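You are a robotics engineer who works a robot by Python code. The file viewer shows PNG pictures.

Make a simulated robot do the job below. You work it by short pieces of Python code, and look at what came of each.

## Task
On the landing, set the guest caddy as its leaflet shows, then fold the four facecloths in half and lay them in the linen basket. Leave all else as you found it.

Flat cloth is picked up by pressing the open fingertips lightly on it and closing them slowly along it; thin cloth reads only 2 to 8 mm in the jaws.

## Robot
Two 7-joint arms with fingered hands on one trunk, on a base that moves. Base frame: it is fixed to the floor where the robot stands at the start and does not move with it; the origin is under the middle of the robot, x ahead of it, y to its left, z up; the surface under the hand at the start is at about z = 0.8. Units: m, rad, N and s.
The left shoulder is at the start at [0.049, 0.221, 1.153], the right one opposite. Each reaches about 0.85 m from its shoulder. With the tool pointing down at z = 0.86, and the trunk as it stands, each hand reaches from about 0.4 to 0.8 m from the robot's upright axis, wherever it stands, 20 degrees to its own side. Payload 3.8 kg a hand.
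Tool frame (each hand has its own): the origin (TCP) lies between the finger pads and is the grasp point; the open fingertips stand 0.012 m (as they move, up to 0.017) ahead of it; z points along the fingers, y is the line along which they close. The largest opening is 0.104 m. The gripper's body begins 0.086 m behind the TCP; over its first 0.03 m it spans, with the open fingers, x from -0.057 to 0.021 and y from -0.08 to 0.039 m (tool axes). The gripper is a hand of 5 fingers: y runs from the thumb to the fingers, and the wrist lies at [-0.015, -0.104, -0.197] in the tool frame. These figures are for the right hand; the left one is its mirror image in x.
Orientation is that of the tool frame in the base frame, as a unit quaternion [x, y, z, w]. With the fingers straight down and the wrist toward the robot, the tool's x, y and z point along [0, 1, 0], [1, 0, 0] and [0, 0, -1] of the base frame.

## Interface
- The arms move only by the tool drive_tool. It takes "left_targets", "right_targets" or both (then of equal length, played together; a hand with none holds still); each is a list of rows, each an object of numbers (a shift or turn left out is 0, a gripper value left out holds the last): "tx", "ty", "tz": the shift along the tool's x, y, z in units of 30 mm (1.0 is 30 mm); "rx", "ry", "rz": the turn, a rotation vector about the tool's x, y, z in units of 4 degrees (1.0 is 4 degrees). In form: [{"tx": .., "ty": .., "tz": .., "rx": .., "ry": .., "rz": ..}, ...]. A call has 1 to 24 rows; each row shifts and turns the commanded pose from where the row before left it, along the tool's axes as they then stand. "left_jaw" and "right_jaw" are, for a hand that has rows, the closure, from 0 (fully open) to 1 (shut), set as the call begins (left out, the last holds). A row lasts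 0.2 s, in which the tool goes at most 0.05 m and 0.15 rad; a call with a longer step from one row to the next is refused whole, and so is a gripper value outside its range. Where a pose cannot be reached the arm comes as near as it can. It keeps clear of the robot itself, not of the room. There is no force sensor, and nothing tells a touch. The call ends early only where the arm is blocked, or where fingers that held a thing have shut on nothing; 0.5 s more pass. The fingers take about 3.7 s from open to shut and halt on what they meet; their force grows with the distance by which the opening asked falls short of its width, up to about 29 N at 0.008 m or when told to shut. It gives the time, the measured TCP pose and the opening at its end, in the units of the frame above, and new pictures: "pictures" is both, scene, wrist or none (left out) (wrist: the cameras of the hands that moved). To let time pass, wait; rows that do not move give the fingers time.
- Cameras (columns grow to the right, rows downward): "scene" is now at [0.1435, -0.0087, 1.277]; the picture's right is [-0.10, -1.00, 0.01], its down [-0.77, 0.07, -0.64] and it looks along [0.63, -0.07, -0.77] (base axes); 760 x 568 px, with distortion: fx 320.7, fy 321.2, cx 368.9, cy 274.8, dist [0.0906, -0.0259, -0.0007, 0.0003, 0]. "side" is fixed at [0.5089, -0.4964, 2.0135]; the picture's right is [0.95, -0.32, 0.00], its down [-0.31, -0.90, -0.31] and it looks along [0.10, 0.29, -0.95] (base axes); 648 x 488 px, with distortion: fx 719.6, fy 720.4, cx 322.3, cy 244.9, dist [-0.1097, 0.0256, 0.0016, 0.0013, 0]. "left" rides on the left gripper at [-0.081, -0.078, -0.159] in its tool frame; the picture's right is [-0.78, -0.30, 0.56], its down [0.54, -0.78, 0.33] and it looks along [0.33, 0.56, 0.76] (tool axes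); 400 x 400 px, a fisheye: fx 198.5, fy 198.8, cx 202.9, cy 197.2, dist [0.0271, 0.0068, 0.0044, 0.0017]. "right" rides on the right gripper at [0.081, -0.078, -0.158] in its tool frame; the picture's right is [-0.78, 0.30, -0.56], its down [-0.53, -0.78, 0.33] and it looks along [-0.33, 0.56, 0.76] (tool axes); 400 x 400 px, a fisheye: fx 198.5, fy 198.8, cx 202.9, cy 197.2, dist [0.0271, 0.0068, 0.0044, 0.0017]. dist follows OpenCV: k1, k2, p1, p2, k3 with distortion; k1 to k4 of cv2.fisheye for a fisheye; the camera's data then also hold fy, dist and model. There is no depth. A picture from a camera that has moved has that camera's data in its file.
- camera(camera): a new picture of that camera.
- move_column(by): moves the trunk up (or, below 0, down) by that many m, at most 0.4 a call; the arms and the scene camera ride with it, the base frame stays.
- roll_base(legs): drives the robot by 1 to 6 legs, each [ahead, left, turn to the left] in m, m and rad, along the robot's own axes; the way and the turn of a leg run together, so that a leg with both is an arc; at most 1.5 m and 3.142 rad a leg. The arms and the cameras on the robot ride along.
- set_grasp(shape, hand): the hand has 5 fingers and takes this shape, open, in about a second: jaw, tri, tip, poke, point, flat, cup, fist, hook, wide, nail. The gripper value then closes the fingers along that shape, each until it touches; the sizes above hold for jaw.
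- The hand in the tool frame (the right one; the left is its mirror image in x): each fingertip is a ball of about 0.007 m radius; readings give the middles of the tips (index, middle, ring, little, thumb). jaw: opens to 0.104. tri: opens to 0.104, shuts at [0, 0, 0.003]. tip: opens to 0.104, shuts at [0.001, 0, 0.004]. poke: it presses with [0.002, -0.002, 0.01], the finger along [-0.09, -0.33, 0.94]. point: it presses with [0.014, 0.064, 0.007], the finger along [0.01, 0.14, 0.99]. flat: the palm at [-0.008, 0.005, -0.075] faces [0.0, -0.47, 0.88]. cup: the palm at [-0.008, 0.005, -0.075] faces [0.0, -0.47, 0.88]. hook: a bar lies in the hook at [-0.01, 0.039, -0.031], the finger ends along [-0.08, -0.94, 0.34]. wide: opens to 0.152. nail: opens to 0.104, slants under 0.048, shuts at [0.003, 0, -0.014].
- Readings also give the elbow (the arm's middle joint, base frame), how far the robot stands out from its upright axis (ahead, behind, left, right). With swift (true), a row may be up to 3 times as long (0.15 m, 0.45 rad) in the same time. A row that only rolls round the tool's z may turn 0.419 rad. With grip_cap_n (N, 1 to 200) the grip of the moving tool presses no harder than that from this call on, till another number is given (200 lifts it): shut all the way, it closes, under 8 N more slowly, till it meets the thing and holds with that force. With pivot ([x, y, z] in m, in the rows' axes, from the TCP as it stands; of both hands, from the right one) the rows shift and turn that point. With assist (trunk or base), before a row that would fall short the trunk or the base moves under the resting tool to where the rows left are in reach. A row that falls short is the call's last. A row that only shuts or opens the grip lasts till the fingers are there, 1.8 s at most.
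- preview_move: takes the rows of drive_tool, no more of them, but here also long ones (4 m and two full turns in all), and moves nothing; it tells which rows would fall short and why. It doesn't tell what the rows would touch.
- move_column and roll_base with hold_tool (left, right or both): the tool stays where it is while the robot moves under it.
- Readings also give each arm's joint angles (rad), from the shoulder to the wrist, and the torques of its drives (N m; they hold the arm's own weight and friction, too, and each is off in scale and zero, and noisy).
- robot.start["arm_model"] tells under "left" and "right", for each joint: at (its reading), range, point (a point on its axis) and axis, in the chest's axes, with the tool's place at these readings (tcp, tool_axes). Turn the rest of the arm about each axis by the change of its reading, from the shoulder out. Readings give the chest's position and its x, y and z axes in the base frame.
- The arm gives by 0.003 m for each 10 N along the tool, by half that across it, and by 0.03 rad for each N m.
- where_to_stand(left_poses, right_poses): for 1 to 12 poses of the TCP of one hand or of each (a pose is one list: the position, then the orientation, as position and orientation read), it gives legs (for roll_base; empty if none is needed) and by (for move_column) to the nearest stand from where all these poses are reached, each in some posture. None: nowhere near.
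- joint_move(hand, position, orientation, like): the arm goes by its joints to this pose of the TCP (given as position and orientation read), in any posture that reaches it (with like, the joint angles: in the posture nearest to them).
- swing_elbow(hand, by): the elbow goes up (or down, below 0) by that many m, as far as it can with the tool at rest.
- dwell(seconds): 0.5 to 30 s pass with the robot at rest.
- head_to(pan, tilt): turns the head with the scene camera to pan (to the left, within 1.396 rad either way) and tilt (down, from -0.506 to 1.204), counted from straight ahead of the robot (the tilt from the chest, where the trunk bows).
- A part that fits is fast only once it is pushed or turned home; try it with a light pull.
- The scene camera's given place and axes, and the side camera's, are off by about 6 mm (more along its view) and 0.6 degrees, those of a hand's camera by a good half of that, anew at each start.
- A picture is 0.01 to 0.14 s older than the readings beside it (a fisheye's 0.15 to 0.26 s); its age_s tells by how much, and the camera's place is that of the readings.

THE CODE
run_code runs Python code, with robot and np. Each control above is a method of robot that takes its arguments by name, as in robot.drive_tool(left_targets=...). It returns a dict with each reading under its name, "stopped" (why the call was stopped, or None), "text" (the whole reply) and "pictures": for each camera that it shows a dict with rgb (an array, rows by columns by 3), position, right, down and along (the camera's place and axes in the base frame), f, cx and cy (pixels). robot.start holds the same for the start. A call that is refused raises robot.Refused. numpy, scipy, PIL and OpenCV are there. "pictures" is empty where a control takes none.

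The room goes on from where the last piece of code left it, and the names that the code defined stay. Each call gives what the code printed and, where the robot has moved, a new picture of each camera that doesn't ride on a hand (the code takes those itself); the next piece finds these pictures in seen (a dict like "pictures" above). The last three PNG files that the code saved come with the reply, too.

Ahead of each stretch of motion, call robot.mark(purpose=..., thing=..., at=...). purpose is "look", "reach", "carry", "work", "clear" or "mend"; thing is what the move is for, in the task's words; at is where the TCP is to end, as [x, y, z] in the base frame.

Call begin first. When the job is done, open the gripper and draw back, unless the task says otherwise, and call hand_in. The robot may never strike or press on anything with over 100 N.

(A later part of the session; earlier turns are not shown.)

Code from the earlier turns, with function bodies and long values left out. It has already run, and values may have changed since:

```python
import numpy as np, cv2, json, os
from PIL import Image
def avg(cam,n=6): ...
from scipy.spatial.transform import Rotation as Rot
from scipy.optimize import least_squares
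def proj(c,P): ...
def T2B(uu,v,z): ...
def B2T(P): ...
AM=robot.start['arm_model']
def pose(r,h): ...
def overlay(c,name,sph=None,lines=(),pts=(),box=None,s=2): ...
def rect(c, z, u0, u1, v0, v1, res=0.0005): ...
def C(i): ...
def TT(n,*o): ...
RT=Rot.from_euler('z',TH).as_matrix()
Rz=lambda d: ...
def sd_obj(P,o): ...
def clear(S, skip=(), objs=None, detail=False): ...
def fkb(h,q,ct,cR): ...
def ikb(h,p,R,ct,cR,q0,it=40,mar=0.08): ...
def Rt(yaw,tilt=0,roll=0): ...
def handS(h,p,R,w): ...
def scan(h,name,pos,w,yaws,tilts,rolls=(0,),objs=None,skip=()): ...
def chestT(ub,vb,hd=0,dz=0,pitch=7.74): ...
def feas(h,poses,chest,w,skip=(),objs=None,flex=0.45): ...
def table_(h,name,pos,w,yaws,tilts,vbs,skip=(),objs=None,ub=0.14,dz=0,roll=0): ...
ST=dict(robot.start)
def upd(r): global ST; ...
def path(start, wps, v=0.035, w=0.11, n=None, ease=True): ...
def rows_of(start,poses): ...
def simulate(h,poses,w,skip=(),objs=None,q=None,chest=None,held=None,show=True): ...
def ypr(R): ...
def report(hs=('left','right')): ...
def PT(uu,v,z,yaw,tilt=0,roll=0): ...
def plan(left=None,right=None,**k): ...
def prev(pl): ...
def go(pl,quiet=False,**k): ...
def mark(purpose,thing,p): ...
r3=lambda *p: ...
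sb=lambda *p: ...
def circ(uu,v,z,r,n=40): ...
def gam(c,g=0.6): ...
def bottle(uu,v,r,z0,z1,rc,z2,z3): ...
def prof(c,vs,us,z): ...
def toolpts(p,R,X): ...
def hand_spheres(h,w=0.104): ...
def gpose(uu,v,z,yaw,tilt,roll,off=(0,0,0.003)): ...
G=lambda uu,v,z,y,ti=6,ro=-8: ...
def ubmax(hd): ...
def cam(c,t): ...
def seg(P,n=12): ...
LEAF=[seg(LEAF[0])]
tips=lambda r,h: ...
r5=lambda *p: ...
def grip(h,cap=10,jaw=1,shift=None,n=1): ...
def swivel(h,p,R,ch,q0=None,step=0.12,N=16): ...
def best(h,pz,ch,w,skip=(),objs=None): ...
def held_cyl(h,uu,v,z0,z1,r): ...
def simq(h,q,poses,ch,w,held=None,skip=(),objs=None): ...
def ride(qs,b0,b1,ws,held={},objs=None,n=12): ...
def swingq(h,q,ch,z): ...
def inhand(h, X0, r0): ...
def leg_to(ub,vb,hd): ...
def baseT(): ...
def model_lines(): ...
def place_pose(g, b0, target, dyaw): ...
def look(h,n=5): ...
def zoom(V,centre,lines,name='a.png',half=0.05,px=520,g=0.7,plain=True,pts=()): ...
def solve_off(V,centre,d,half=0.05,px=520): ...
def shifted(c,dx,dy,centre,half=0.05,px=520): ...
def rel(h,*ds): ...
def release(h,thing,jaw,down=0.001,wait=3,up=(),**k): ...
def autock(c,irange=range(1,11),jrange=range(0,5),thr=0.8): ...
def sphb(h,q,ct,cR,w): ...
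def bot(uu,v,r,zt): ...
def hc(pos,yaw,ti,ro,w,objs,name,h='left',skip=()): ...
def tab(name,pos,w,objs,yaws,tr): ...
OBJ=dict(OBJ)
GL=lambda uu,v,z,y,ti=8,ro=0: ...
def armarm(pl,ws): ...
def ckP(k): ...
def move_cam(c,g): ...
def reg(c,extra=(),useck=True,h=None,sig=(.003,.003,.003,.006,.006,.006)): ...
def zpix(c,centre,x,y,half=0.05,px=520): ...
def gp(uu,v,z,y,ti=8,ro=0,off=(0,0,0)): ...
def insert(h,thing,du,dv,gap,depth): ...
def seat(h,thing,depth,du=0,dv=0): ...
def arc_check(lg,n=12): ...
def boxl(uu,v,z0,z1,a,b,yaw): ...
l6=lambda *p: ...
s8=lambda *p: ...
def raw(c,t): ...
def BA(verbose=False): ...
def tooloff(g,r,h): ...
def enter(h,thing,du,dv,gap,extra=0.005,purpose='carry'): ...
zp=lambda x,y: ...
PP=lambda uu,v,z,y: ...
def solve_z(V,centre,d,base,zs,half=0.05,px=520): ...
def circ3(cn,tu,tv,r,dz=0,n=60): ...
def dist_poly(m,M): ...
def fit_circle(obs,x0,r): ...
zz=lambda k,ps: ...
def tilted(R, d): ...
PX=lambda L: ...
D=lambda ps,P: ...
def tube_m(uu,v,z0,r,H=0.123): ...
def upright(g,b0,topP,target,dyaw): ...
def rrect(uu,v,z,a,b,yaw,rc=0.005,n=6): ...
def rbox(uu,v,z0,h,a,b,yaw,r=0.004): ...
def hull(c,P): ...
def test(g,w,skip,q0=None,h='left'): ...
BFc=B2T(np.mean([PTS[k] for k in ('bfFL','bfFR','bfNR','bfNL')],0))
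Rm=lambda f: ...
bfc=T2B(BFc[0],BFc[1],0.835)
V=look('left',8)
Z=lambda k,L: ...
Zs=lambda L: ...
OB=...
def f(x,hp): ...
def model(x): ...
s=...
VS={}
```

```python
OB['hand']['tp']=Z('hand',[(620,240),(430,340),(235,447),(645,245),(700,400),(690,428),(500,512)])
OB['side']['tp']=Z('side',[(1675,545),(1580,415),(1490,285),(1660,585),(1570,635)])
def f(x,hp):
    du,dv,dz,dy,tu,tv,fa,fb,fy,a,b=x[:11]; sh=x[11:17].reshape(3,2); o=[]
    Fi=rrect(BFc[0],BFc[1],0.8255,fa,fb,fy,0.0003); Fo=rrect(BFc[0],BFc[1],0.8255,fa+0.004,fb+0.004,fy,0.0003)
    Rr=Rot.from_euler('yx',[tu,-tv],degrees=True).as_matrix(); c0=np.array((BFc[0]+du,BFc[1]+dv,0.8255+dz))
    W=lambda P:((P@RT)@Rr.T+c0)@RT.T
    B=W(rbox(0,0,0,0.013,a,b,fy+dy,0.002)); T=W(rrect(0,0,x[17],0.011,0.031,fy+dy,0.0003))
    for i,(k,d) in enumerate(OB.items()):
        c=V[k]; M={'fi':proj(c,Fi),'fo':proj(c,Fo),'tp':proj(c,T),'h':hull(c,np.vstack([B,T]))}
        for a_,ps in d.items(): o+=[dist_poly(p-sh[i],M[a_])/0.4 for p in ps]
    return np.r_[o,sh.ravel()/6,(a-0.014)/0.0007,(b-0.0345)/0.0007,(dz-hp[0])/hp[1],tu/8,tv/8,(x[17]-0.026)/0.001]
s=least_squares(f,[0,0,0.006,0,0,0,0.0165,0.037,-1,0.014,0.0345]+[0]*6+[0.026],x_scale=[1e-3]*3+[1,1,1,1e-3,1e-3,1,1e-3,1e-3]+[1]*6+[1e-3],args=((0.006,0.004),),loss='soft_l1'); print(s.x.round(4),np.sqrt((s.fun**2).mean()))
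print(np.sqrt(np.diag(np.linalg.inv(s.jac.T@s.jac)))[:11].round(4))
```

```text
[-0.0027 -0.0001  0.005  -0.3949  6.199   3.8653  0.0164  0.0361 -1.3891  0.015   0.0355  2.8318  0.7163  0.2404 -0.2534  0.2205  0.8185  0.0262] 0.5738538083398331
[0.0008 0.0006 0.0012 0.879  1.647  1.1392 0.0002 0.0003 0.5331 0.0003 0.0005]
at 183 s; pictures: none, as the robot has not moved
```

```python
p,R=pose(ST,'left'); ft=T2B(BFc[0]-0.0027-0.002,BFc[1]-0.001,0.8305-0.002)
Rr=RT@Rot.from_euler('yx',[6.0,-3.5],degrees=True).as_matrix().T@RT.T; Rr=Rz(0.3)@Rr
g2=(ft+RT@np.array((0.0027,0.0001,-0.002))+Rr@(p-ft),Rr@R); print(B2T(g2[0]),ypr(g2[1]))
pl={'left':path((p,R),[g2],n=4)}; simulate('left',pl['left'],0.02,skip=('brush','caddy'))
mark('carry','brush',g2[0]); go(pl); print(ST['left_joint torques'])
V=look('left',8)
zoom({k:V[k] for k in ('hand','side')},bfc,[],half=0.055,px=950,g=0.6,plain=False)
zoom({k:V[k] for k in ('scene',)},T2B(BFc[0],BFc[1]+0.035,0.835),[],half=0.035,px=700,g=0.6,plain=False,name='b.png')
```

```text
[ 0.7808 -0.2738  0.8511] [ 1.   2.2 -4.7]
left n 4 worst [((0.0212, 'pink', 7), 0, 1.7195160858505552e-16), ((0.0225, 'pink', 7), 1, 2.581528536974191e-16), ((0.0237, 'pink', 7), 2, 3.677229777287643e-16)] maxerr 0.0000 
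   q [ 0.91  0.46 -0.64  1.42  0.23 -1.41  1.03] elbow [0.481 0.018 0.975] reach 0.510
left uvz [ 0.7811 -0.2743  0.8514] yaw,tilt,roll [ 1.   2.5 -4.5] w 0.0182 q [0.909, 0.459, -0.641, 1.417, 0.22, -1.415, 1.035] elbow [0.481 0.017 0.975]
stopped None t 184.2 base [0.1257, -0.1245, -0.297] chest [0.1336, -0.1264, 1.157] [0.9466, -0.2925, -0.1357]
[15.46, 2.04, 4.59, 4.35, -0.68, 0.43, 0.03]
at 184 s; pictures: scene, side, a.png, b.png
```

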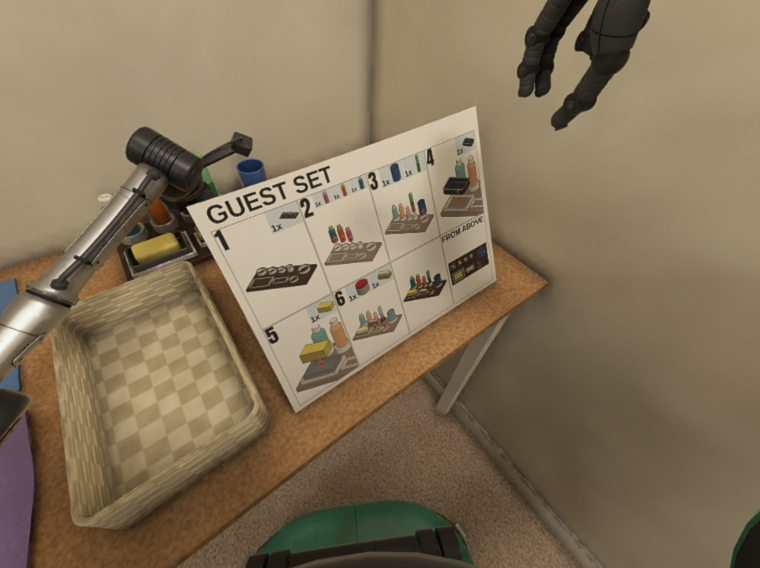

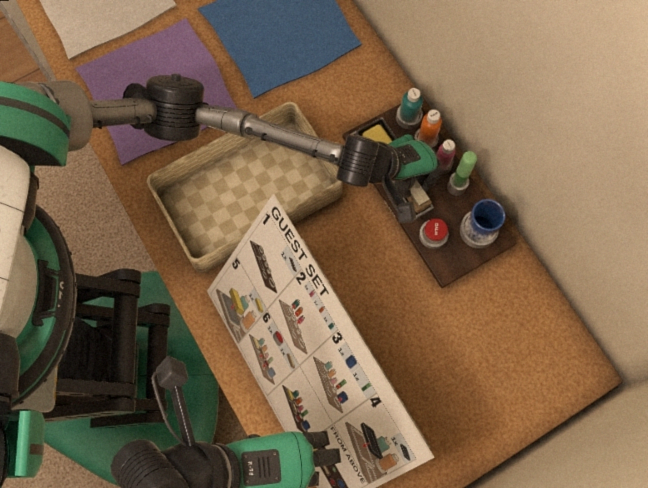

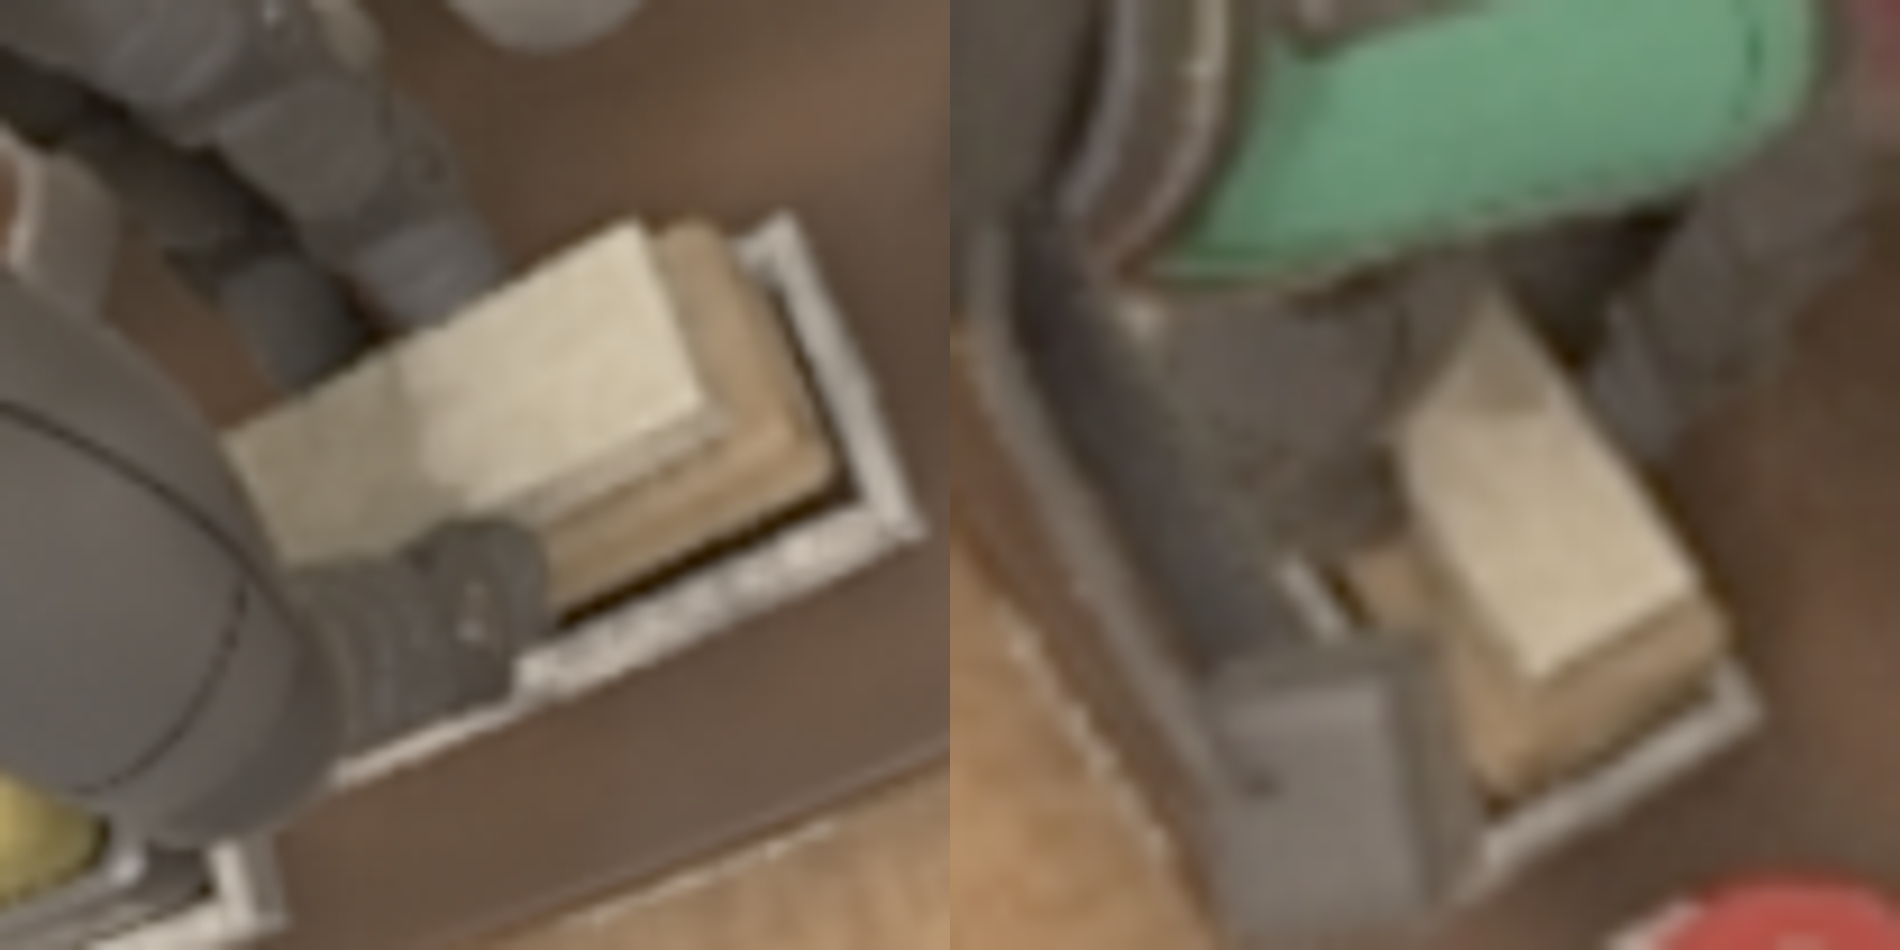

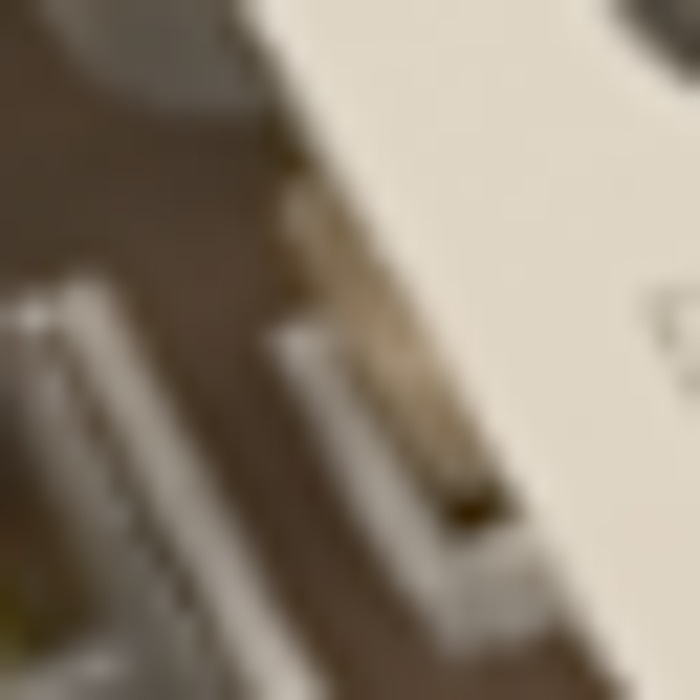

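```python
e=seat('left','brush',0.0075,-0.0003,0.0002)
V=look('left',4)
zoom({k:V[k] for k in ('hand','side')},bfc,[],half=0.055,px=700,g=0.6,plain=False)
```

```text
left uvz [ 0.7804 -0.2741  0.8439] yaw,tilt,roll [ 1.1  2.4 -4.5] w 0.0182 q [0.897, 0.457, -0.644, 1.41, 0.215, -1.4, 1.038] elbow [0.479 0.017 0.973]
stopped None t 184.9 base [0.1257, -0.1245, -0.297] chest [0.1336, -0.1264, 1.157] [0.9466, -0.2925, -0.1358]
err mm [-0.4 -0.  -0. ] [14.82, 2.22, 4.71, 4.63, -0.65, 0.52, 0.08]
at 185 s; pictures: scene, side, a.png
```

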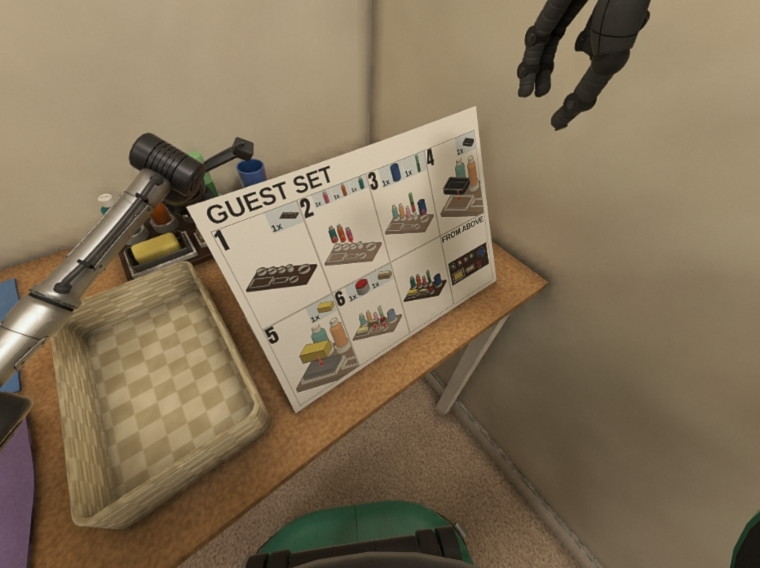

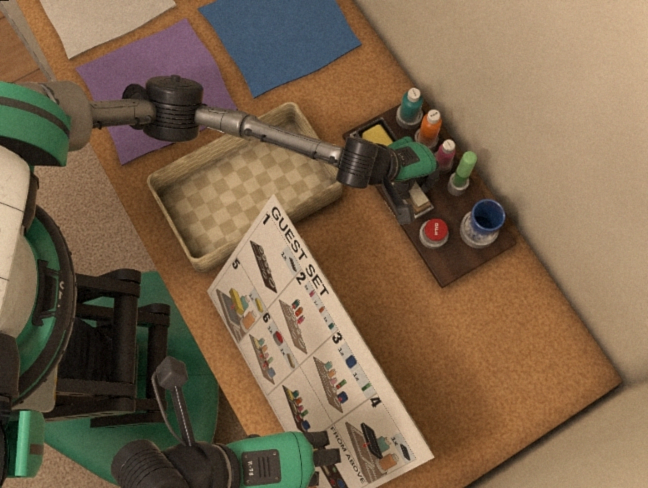

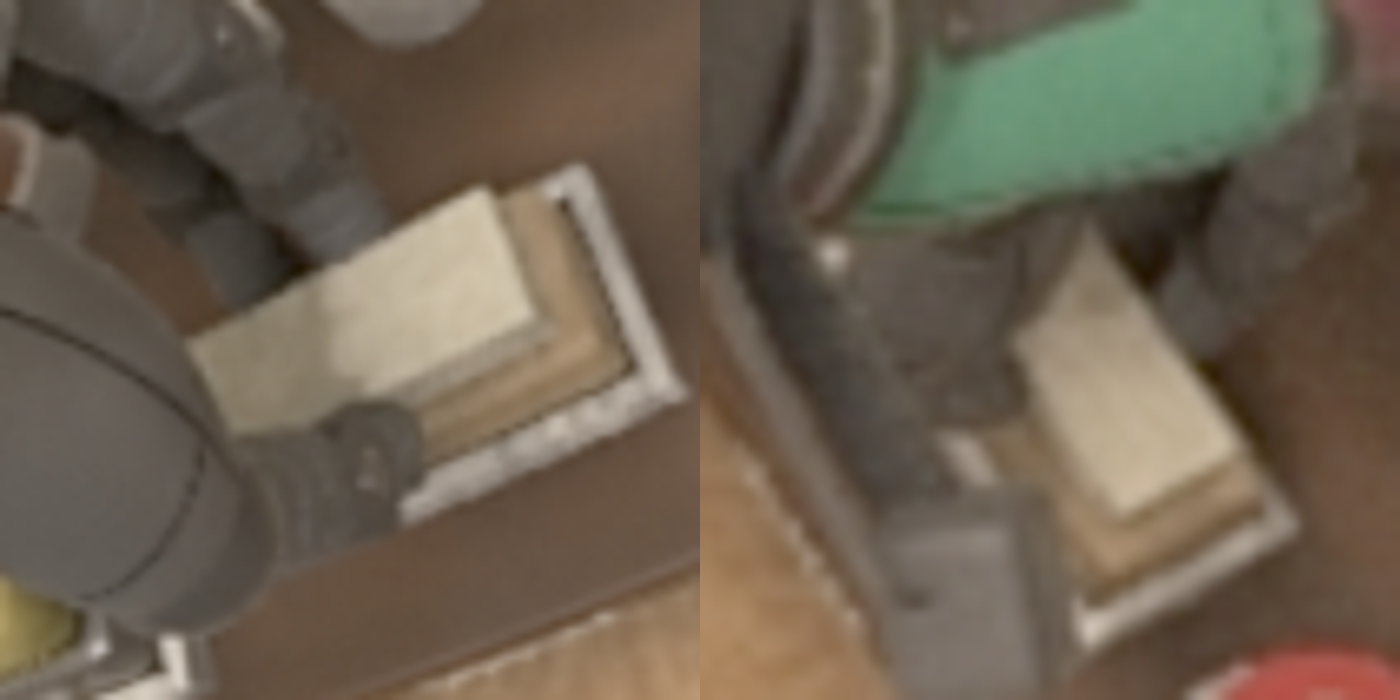

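```python
e=seat('left','brush',0.0055)
if e[2]>0.0006:
    pl={'left':rel('left',(0,0,0.001),(0,0,0.0012),(0,0,0.0012),(0,0,0.002),(0,0,0.012),(-0.004,0.002,0.03),(-0.012,0.008,0.05))}; mark('clear','brush',pl['left'][-1][0]); go(pl,left_jaw=0.64)
OBJ['brush']=('b',BFc[0],BFc[1],0.015,0.036,0.846,0)
V=look('left',5)
zoom(V,T2B(0.80,-0.26,0.85),[],half=0.17,px=640,g=0.7,plain=False)
```

```text
left uvz [ 0.7807 -0.2743  0.8412] yaw,tilt,roll [ 1.1  2.6 -4.6] w 0.0188 q [0.894, 0.457, -0.642, 1.405, 0.211, -1.389, 1.04] elbow [0.478 0.017 0.972]
stopped None t 185.7 base [0.1257, -0.1245, -0.297] chest [0.1329, -0.1265, 1.157] [0.9466, -0.2926, -0.1351]
err mm [ 0.3 -0.2  2.8] [12.54, 2.96, 3.58, 3.42, -0.19, -0.02, -0.02]
left uvz [ 0.768  -0.2655  0.8875] yaw,tilt,roll [ 1.   2.5 -4.5] w 0.0393 q [0.922, 0.506, -0.627, 1.534, 0.262, -1.518, 1.033] elbow [0.486 0.029 0.983]
stopped None t 187.6 base [0.1257, -0.1245, -0.297] chest [0.1334, -0.1264, 1.157] [0.9466, -0.2926, -0.1355]
at 188 s; pictures: scene, side, a.png
```

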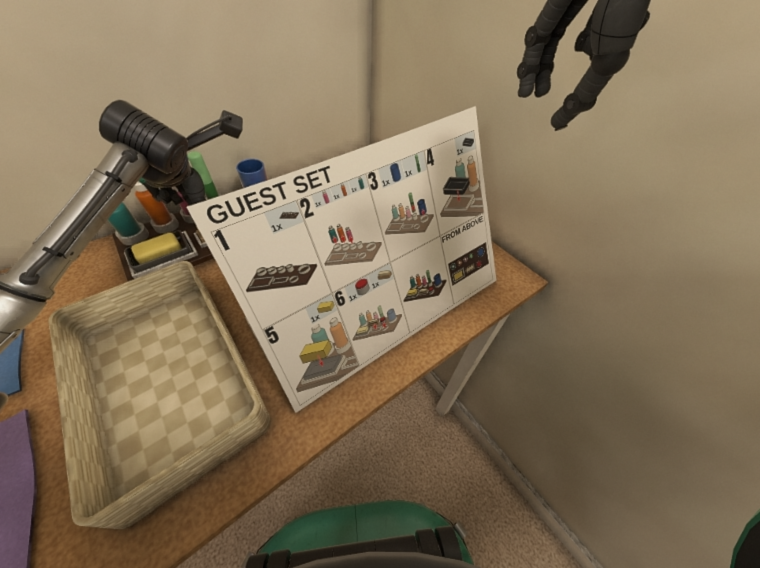

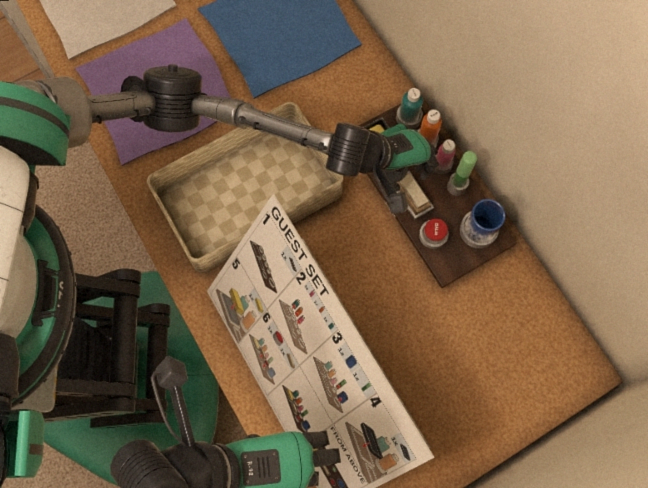

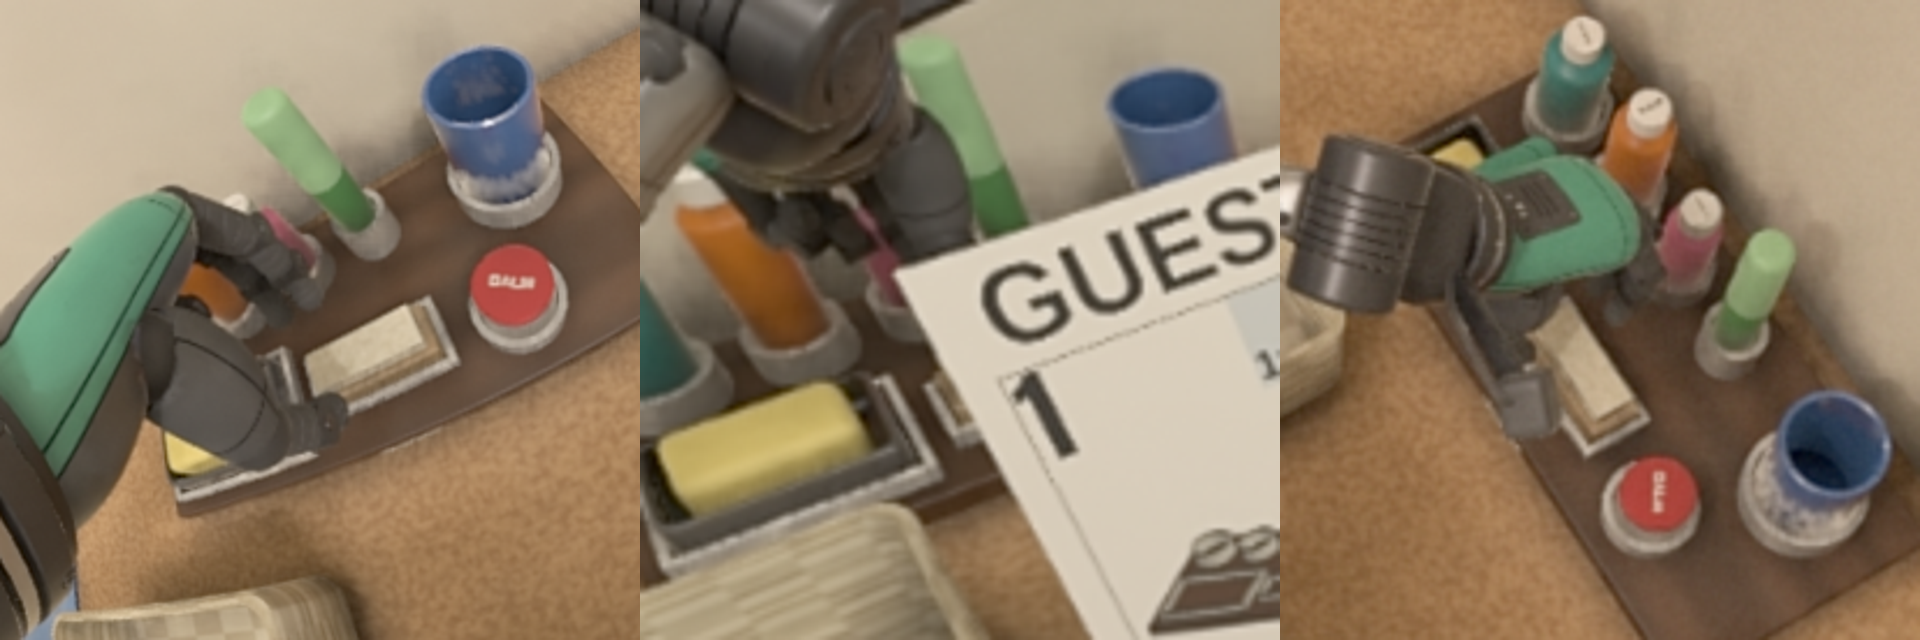

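```python
print(np.array(LEAF).shape); 
LP=B2T(np.array(LEAF)); print(LP.min(0),LP.max(0))
def leaf(c,res=0.0003):
    a=T2B(0.533,-0.233,1.067); bq=T2B(0.533,-0.655,1.067); d=T2B(0.384,-0.233,0.806)
    X,Y=np.meshgrid(np.arange(0,1,res/0.42),np.arange(0,1,res/0.30))
    P=a+X[...,None]*(bq-a)+Y[...,None]*(d-a); m=proj(c,P.reshape(-1,3)).reshape(*X.shape,2).astype(np.float32)
    return cv2.remap(np.clip(c['rgb'],0,255).astype(np.uint8),m[...,0],m[...,1],cv2.INTER_CUBIC)
Image.fromarray(leaf(cam(avg('scene',10),'scene'))).save('a.png'); Image.fromarray(leaf(C('R2'))).save('b.png')
```

```text
(1, 48, 3)
[[ 0.3837 -0.2352  0.8096]
 [ 0.3972 -0.2353  0.8329]
 [ 0.4108 -0.2354  0.8562]
 [ 0.4243 -0.2355  0.8795]
 [ 0.4379 -0.2355  0.9028]
 [ 0.4514 -0.2356  0.9261]
 [ 0.4649 -0.2357  0.9495]
 [ 0.4785 -0.2357  0.9728]
 [ 0.492  -0.2358  0.9961]
 [ 0.5056 -0.2359  1.0194]
 [ 0.5191 -0.236   1.0427]
 [ 0.5327 -0.236   1.066 ]
 [ 0.5327 -0.236   1.066 ]
 [ 0.5322 -0.2741  1.0663]
 [ 0.5317 -0.3121  1.0665]
 [ 0.5313 -0.3502  1.0668]
 [ 0.5308 -0.3882  1.067 ]
 [ 0.5303 -0.4263  1.0673]
 [ 0.5299 -0.4643  1.0675]
 [ 0.5294 -0.5024  1.0678]
 [ 0.529  -0.5404  1.068 ]
 [ 0.5285 -0.5785  1.0683]
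 [ 0.528  -0.6165  1.0685]
 [ 0.5276 -0.6545  1.0688]
 [ 0.5276 -0.6545  1.0688]
 [ 0.514  -0.6545  1.0452]
 [ 0.5005 -0.6544  1.0217]
 [ 0.4869 -0.6543  0.9981]
 [ 0.4734 -0.6542  0.9745]
 [ 0.4598 -0.6541  0.951 ]
 [ 0.4463 -0.654   0.9274]
 [ 0.4327 -0.6539  0.9038]
 [ 0.4192 -0.6538  0.8803]
 [ 0.4057 -0.6537  0.8567]
 [ 0.3921 -0.6536  0.8332]
 [ 0.3786 -0.6535  0.8096]
 [ 0.3786 -0.6535  0.8096]
 [ 0.379  -0.6155  0.8096]
 [ 0.3795 -0.5775  0.8096]
 [ 0.38   -0.5394  0.8096]
 [ 0.3804 -0.5014  0.8096]
 [ 0.3809 -0.4634  0.8096]
 [ 0.3814 -0.4254  0.8096]
 [ 0.3818 -0.3873  0.8096]
 [ 0.3823 -0.3493  0.8096]
 [ 0.3828 -0.3113  0.8096]
 [ 0.3832 -0.2733  0.8096]
 [ 0.3837 -0.2352  0.8096]] [[ 0.3837 -0.2352  0.8096]
 [ 0.3972 -0.2353  0.8329]
 [ 0.4108 -0.2354  0.8562]
 [ 0.4243 -0.2355  0.8795]
 [ 0.4379 -0.2355  0.9028]
 [ 0.4514 -0.2356  0.9261]
 [ 0.4649 -0.2357  0.9495]
 [ 0.4785 -0.2357  0.9728]
 [ 0.492  -0.2358  0.9961]
 [ 0.5056 -0.2359  1.0194]
 [ 0.5191 -0.236   1.0427]
 [ 0.5327 -0.236   1.066 ]
 [ 0.5327 -0.236   1.066 ]
 [ 0.5322 -0.2741  1.0663]
 [ 0.5317 -0.3121  1.0665]
 [ 0.5313 -0.3502  1.0668]
 [ 0.5308 -0.3882  1.067 ]
 [ 0.5303 -0.4263  1.0673]
 [ 0.5299 -0.4643  1.0675]
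 [ 0.5294 -0.5024  1.0678]
 [ 0.529  -0.5404  1.068 ]
 [ 0.5285 -0.5785  1.0683]
 [ 0.528  -0.6165  1.0685]
 [ 0.5276 -0.6545  1.0688]
 [ 0.5276 -0.6545  1.0688]
 [ 0.514  -0.6545  1.0452]
 [ 0.5005 -0.6544  1.0217]
 [ 0.4869 -0.6543  0.9981]
 [ 0.4734 -0.6542  0.9745]
 [ 0.4598 -0.6541  0.951 ]
 [ 0.4463 -0.654   0.9274]
 [ 0.4327 -0.6539  0.9038]
 [ 0.4192 -0.6538  0.8803]
 [ 0.4057 -0.6537  0.8567]
 [ 0.3921 -0.6536  0.8332]
 [ 0.3786 -0.6535  0.8096]
 [ 0.3786 -0.6535  0.8096]
 [ 0.379  -0.6155  0.8096]
 [ 0.3795 -0.5775  0.8096]
 [ 0.38   -0.5394  0.8096]
 [ 0.3804 -0.5014  0.8096]
 [ 0.3809 -0.4634  0.8096]
 [ 0.3814 -0.4254  0.8096]
 [ 0.3818 -0.3873  0.8096]
 [ 0.3823 -0.3493  0.8096]
 [ 0.3828 -0.3113  0.8096]
 [ 0.3832 -0.2733  0.8096]
 [ 0.3837 -0.2352  0.8096]]
at 188 s; pictures: a.png, b.png
```

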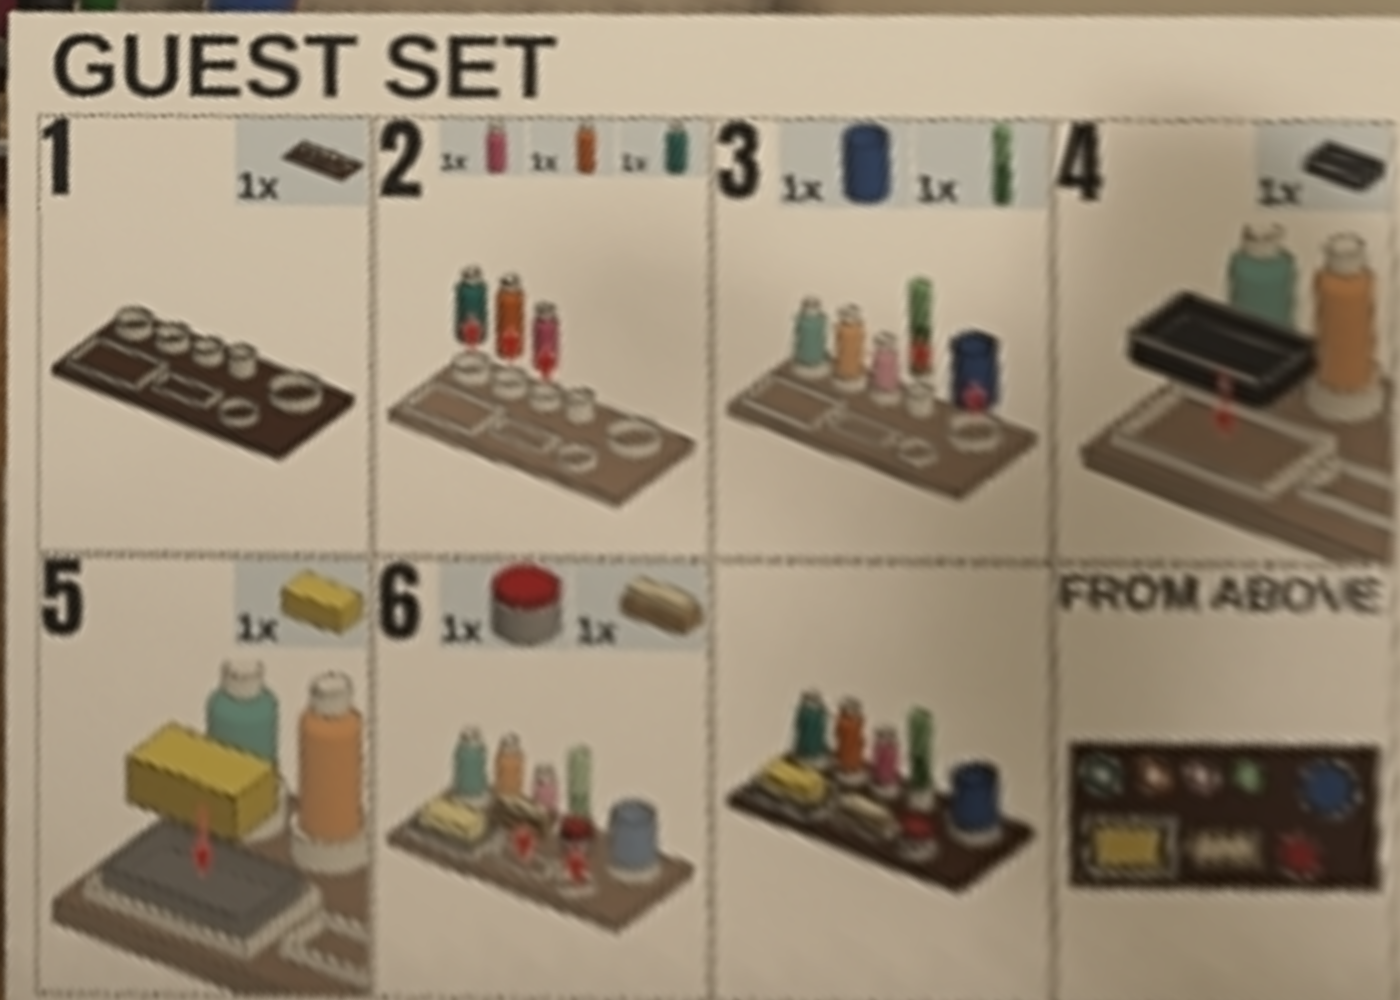

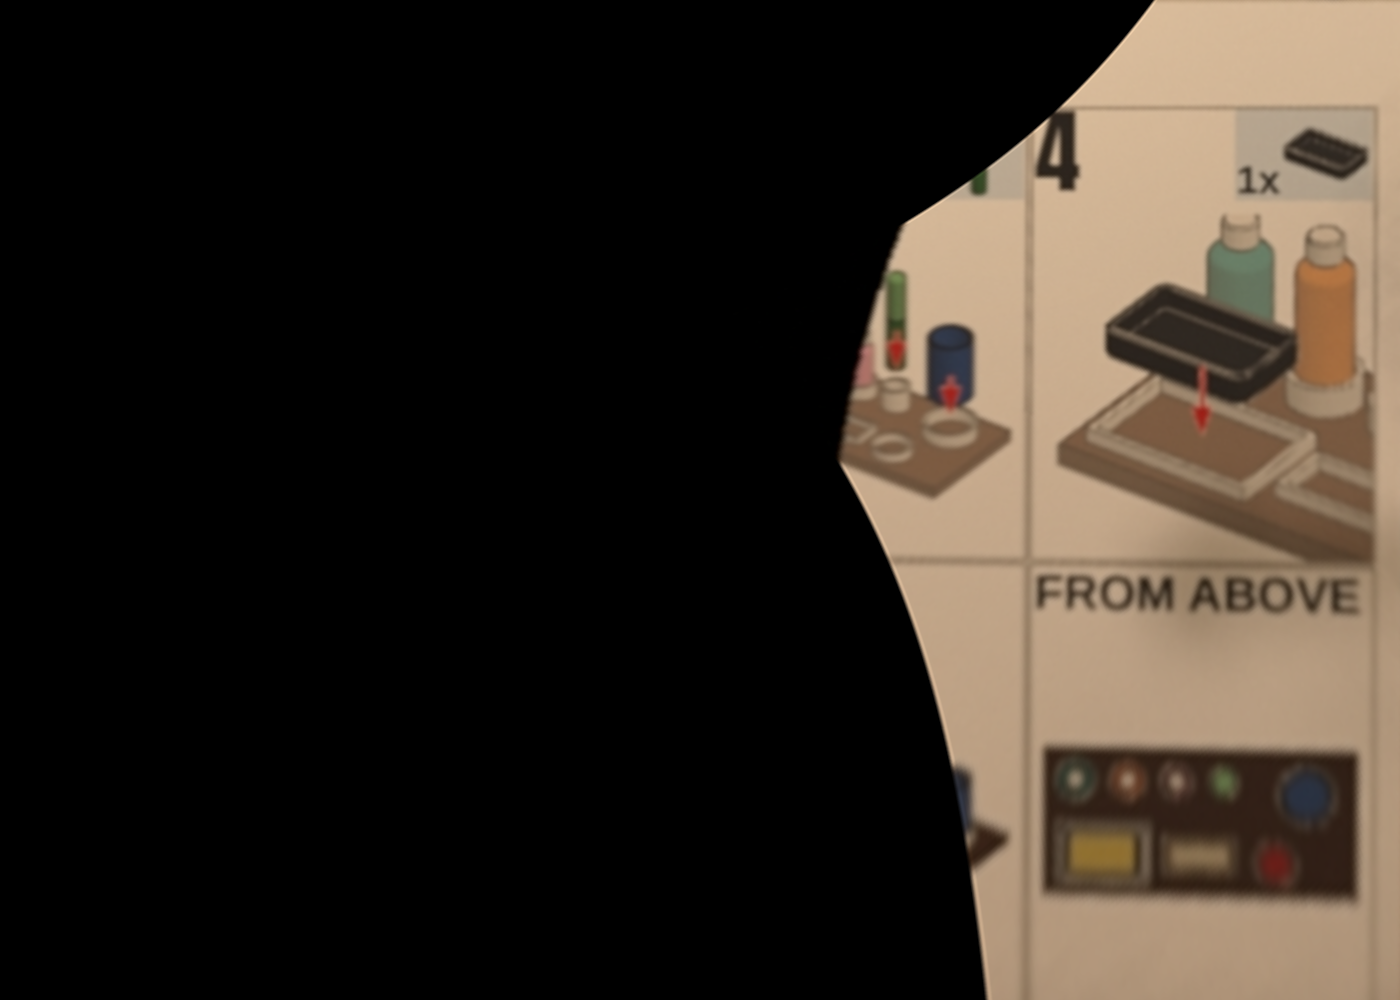

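```python
Image.fromarray(np.hstack([overlay(gam(C(k),0.8),None,s=1.25) for k in ('scene0','scene6')])).save('a.png')
Image.fromarray(np.hstack([overlay(gam(C(k),0.8),None,s=1.6) for k in ('L0','L6','R6')])).save('b.png')
c=cam(avg('side',8),'side'); im=rect(gam(c,0.8),0.805,0.30,0.95,-0.05,0.62,0.0006); Image.fromarray(im).save('c.png')
```

```text
at 188 s; pictures: a.png, b.png, c.png
```

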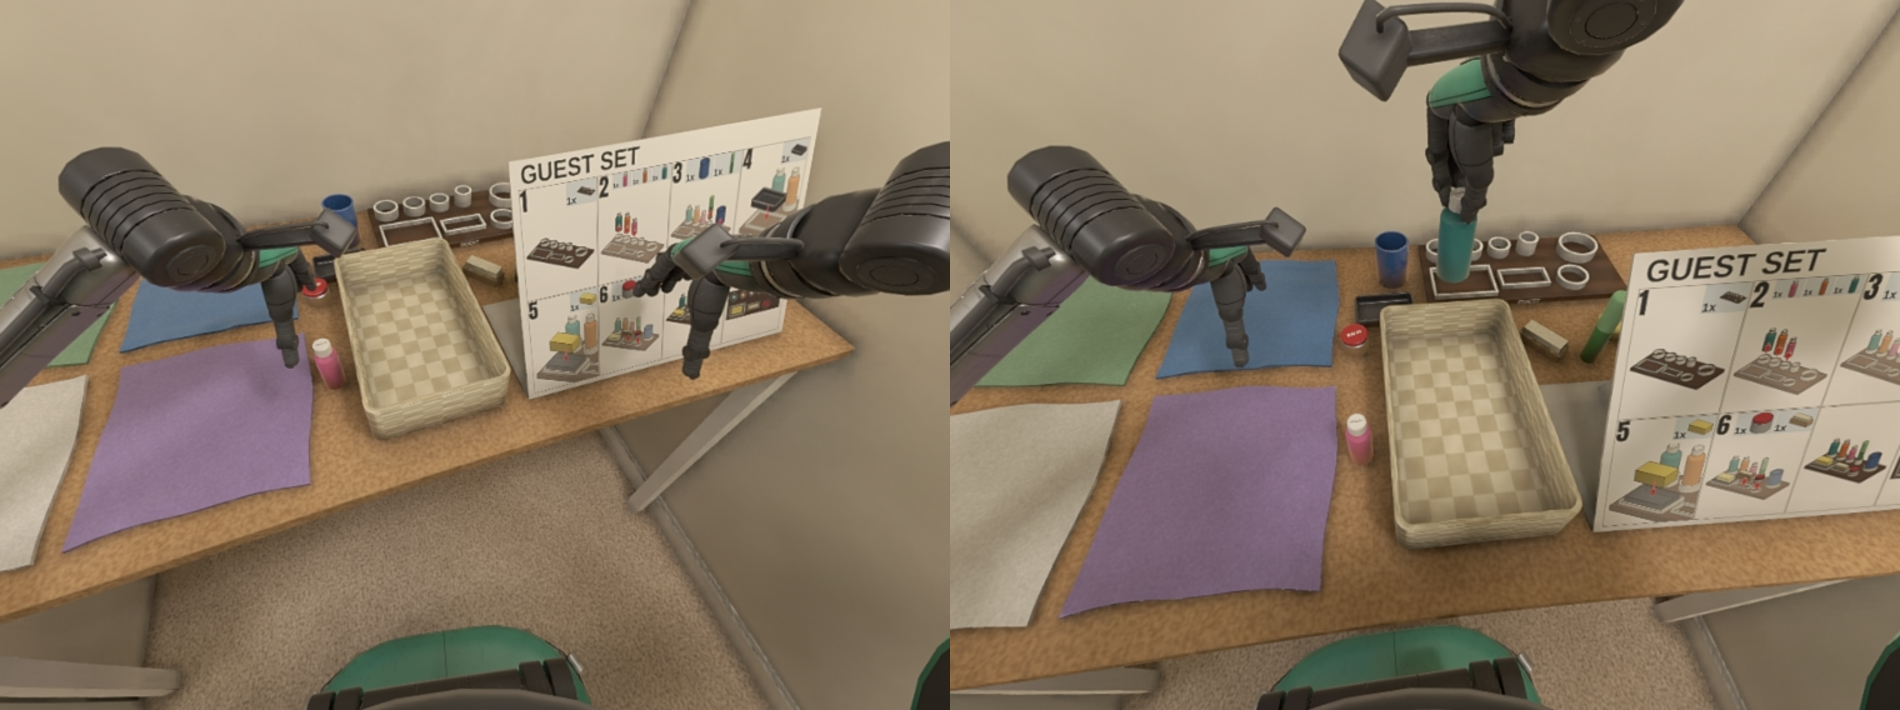

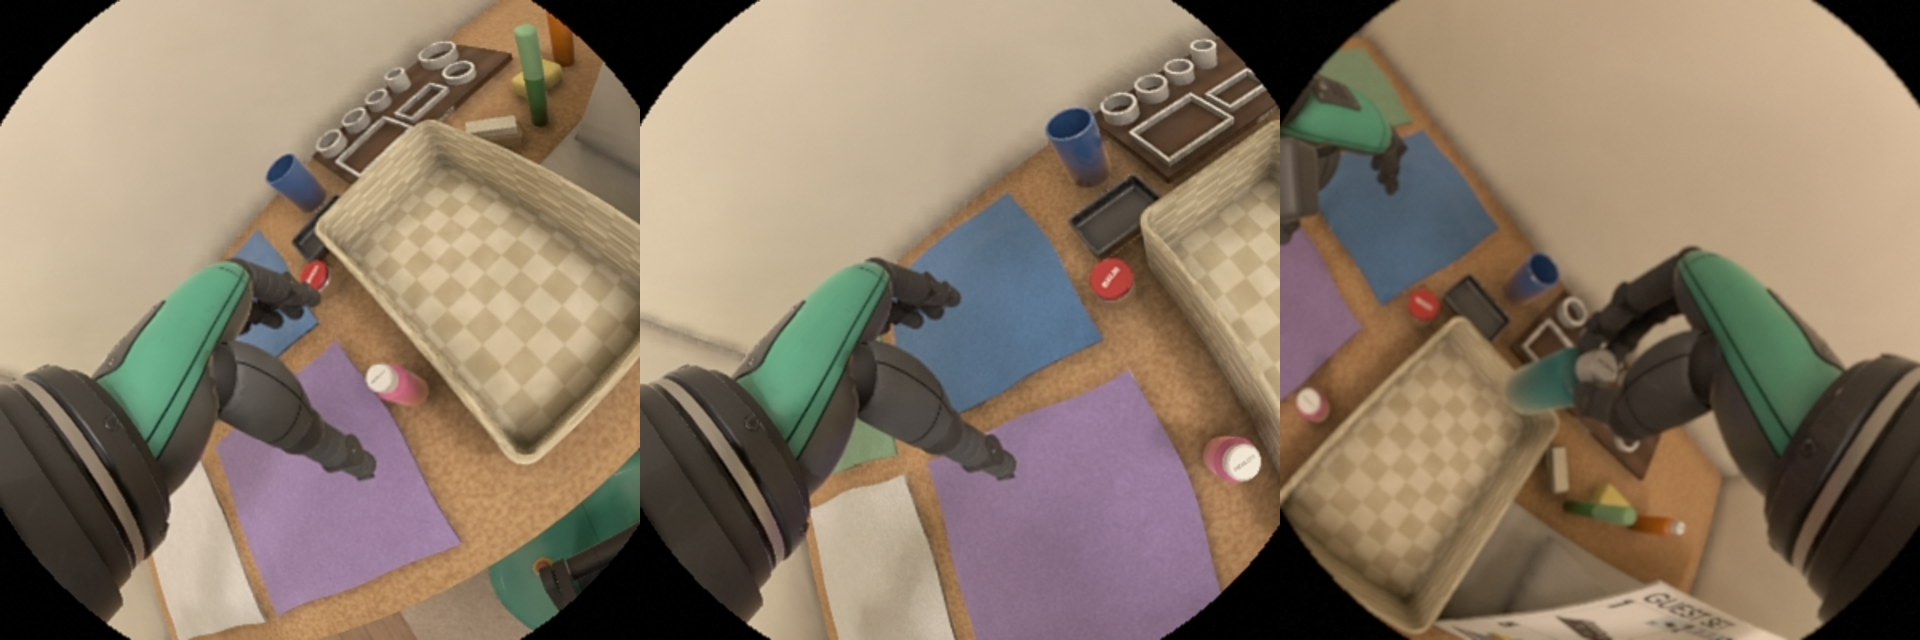

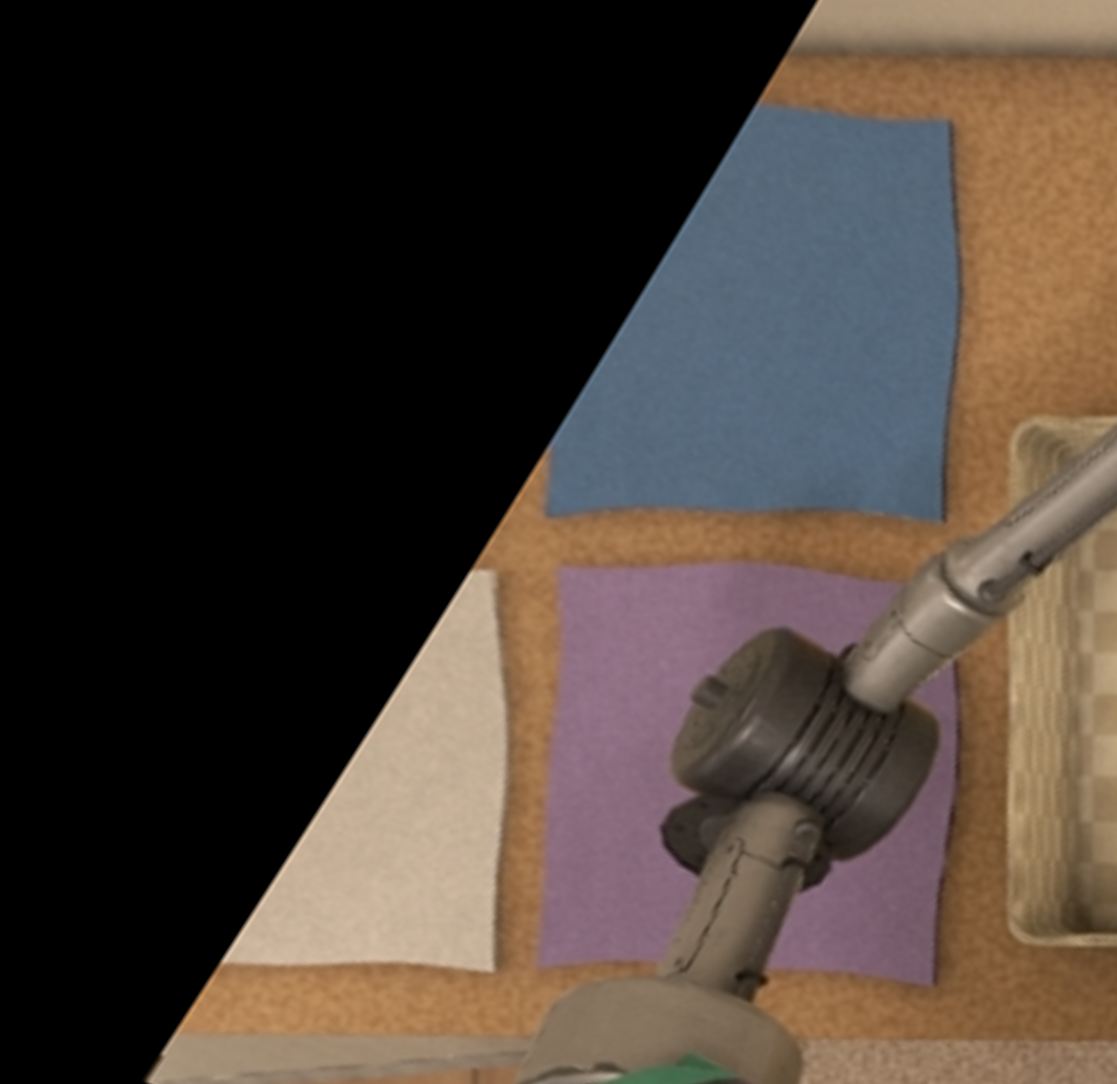

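```python
print(AM['left']['lim'].round(2).tolist(), AM['right']['lim'].round(2).tolist()); print(robot.start['stands out'])
def rectm(c,z,u0,u1,v0,v1,res):
    im=rect(gam(c,0.7),z,u0,u1,v0,v1,res)
    us=np.arange(u1,u0,-res); vs=np.arange(v1,v0,-res); Vv,U=np.meshgrid(vs,us); P=np.stack([U,Vv,np.full_like(U,z)],-1)@RT.T
    im[((P-c['position'])@c['along'])/np.linalg.norm(P-c['position'],axis=2)<0.3]=0
    for a in np.arange(np.ceil(u0*10)/10,u1,0.1): y=int((u1-a)/res); cv2.line(im,(0,y),(12,y),(0,255,255),1); cv2.putText(im,'%.1f'%a,(14,y+4),0,0.4,(0,255,255),1)
    for a in np.arange(np.ceil(v0*10)/10,v1,0.1): x=int((v1-a)/res); cv2.line(im,(x,0),(x,12),(0,255,255),1); cv2.putText(im,'%.1f'%a,(x-10,24),0,0.4,(0,255,255),1)
    return im
Image.fromarray(np.hstack([rectm(k,0,-0.5,1.0,-0.2,1.3,0.0024) for k in (C('side0'),c,C('L0'))])).save('a.png')
Image.fromarray(np.hstack([overlay(gam(k,0.7),None,box=(0,0,200,260),s=4) for k in (C('side0'),c)])).save('b.png')
R_=cam(avg('right',5),'right'); L_=cam(avg('left',5),'left'); Image.fromarray(np.hstack([overlay(gam(k,0.7),None,s=2) for k in (L_,R_)])).save('c.png')
```

```text
[[-1.15, 2.97], [-0.4, 2.57], [-2.57, 2.57], [0.03, 2.51], [-2.86, 2.86], [-2.01, 2.01], [-3.0, 3.0]] [[-1.15, 2.97], [-0.4, 2.57], [-2.57, 2.57], [0.03, 2.51], [-2.86, 2.86], [-2.01, 2.01], [-3.0, 3.0]]
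[0.56, 0.32, 0.47, 0.58]
at 188 s; pictures: a.png, b.png, c.png
```

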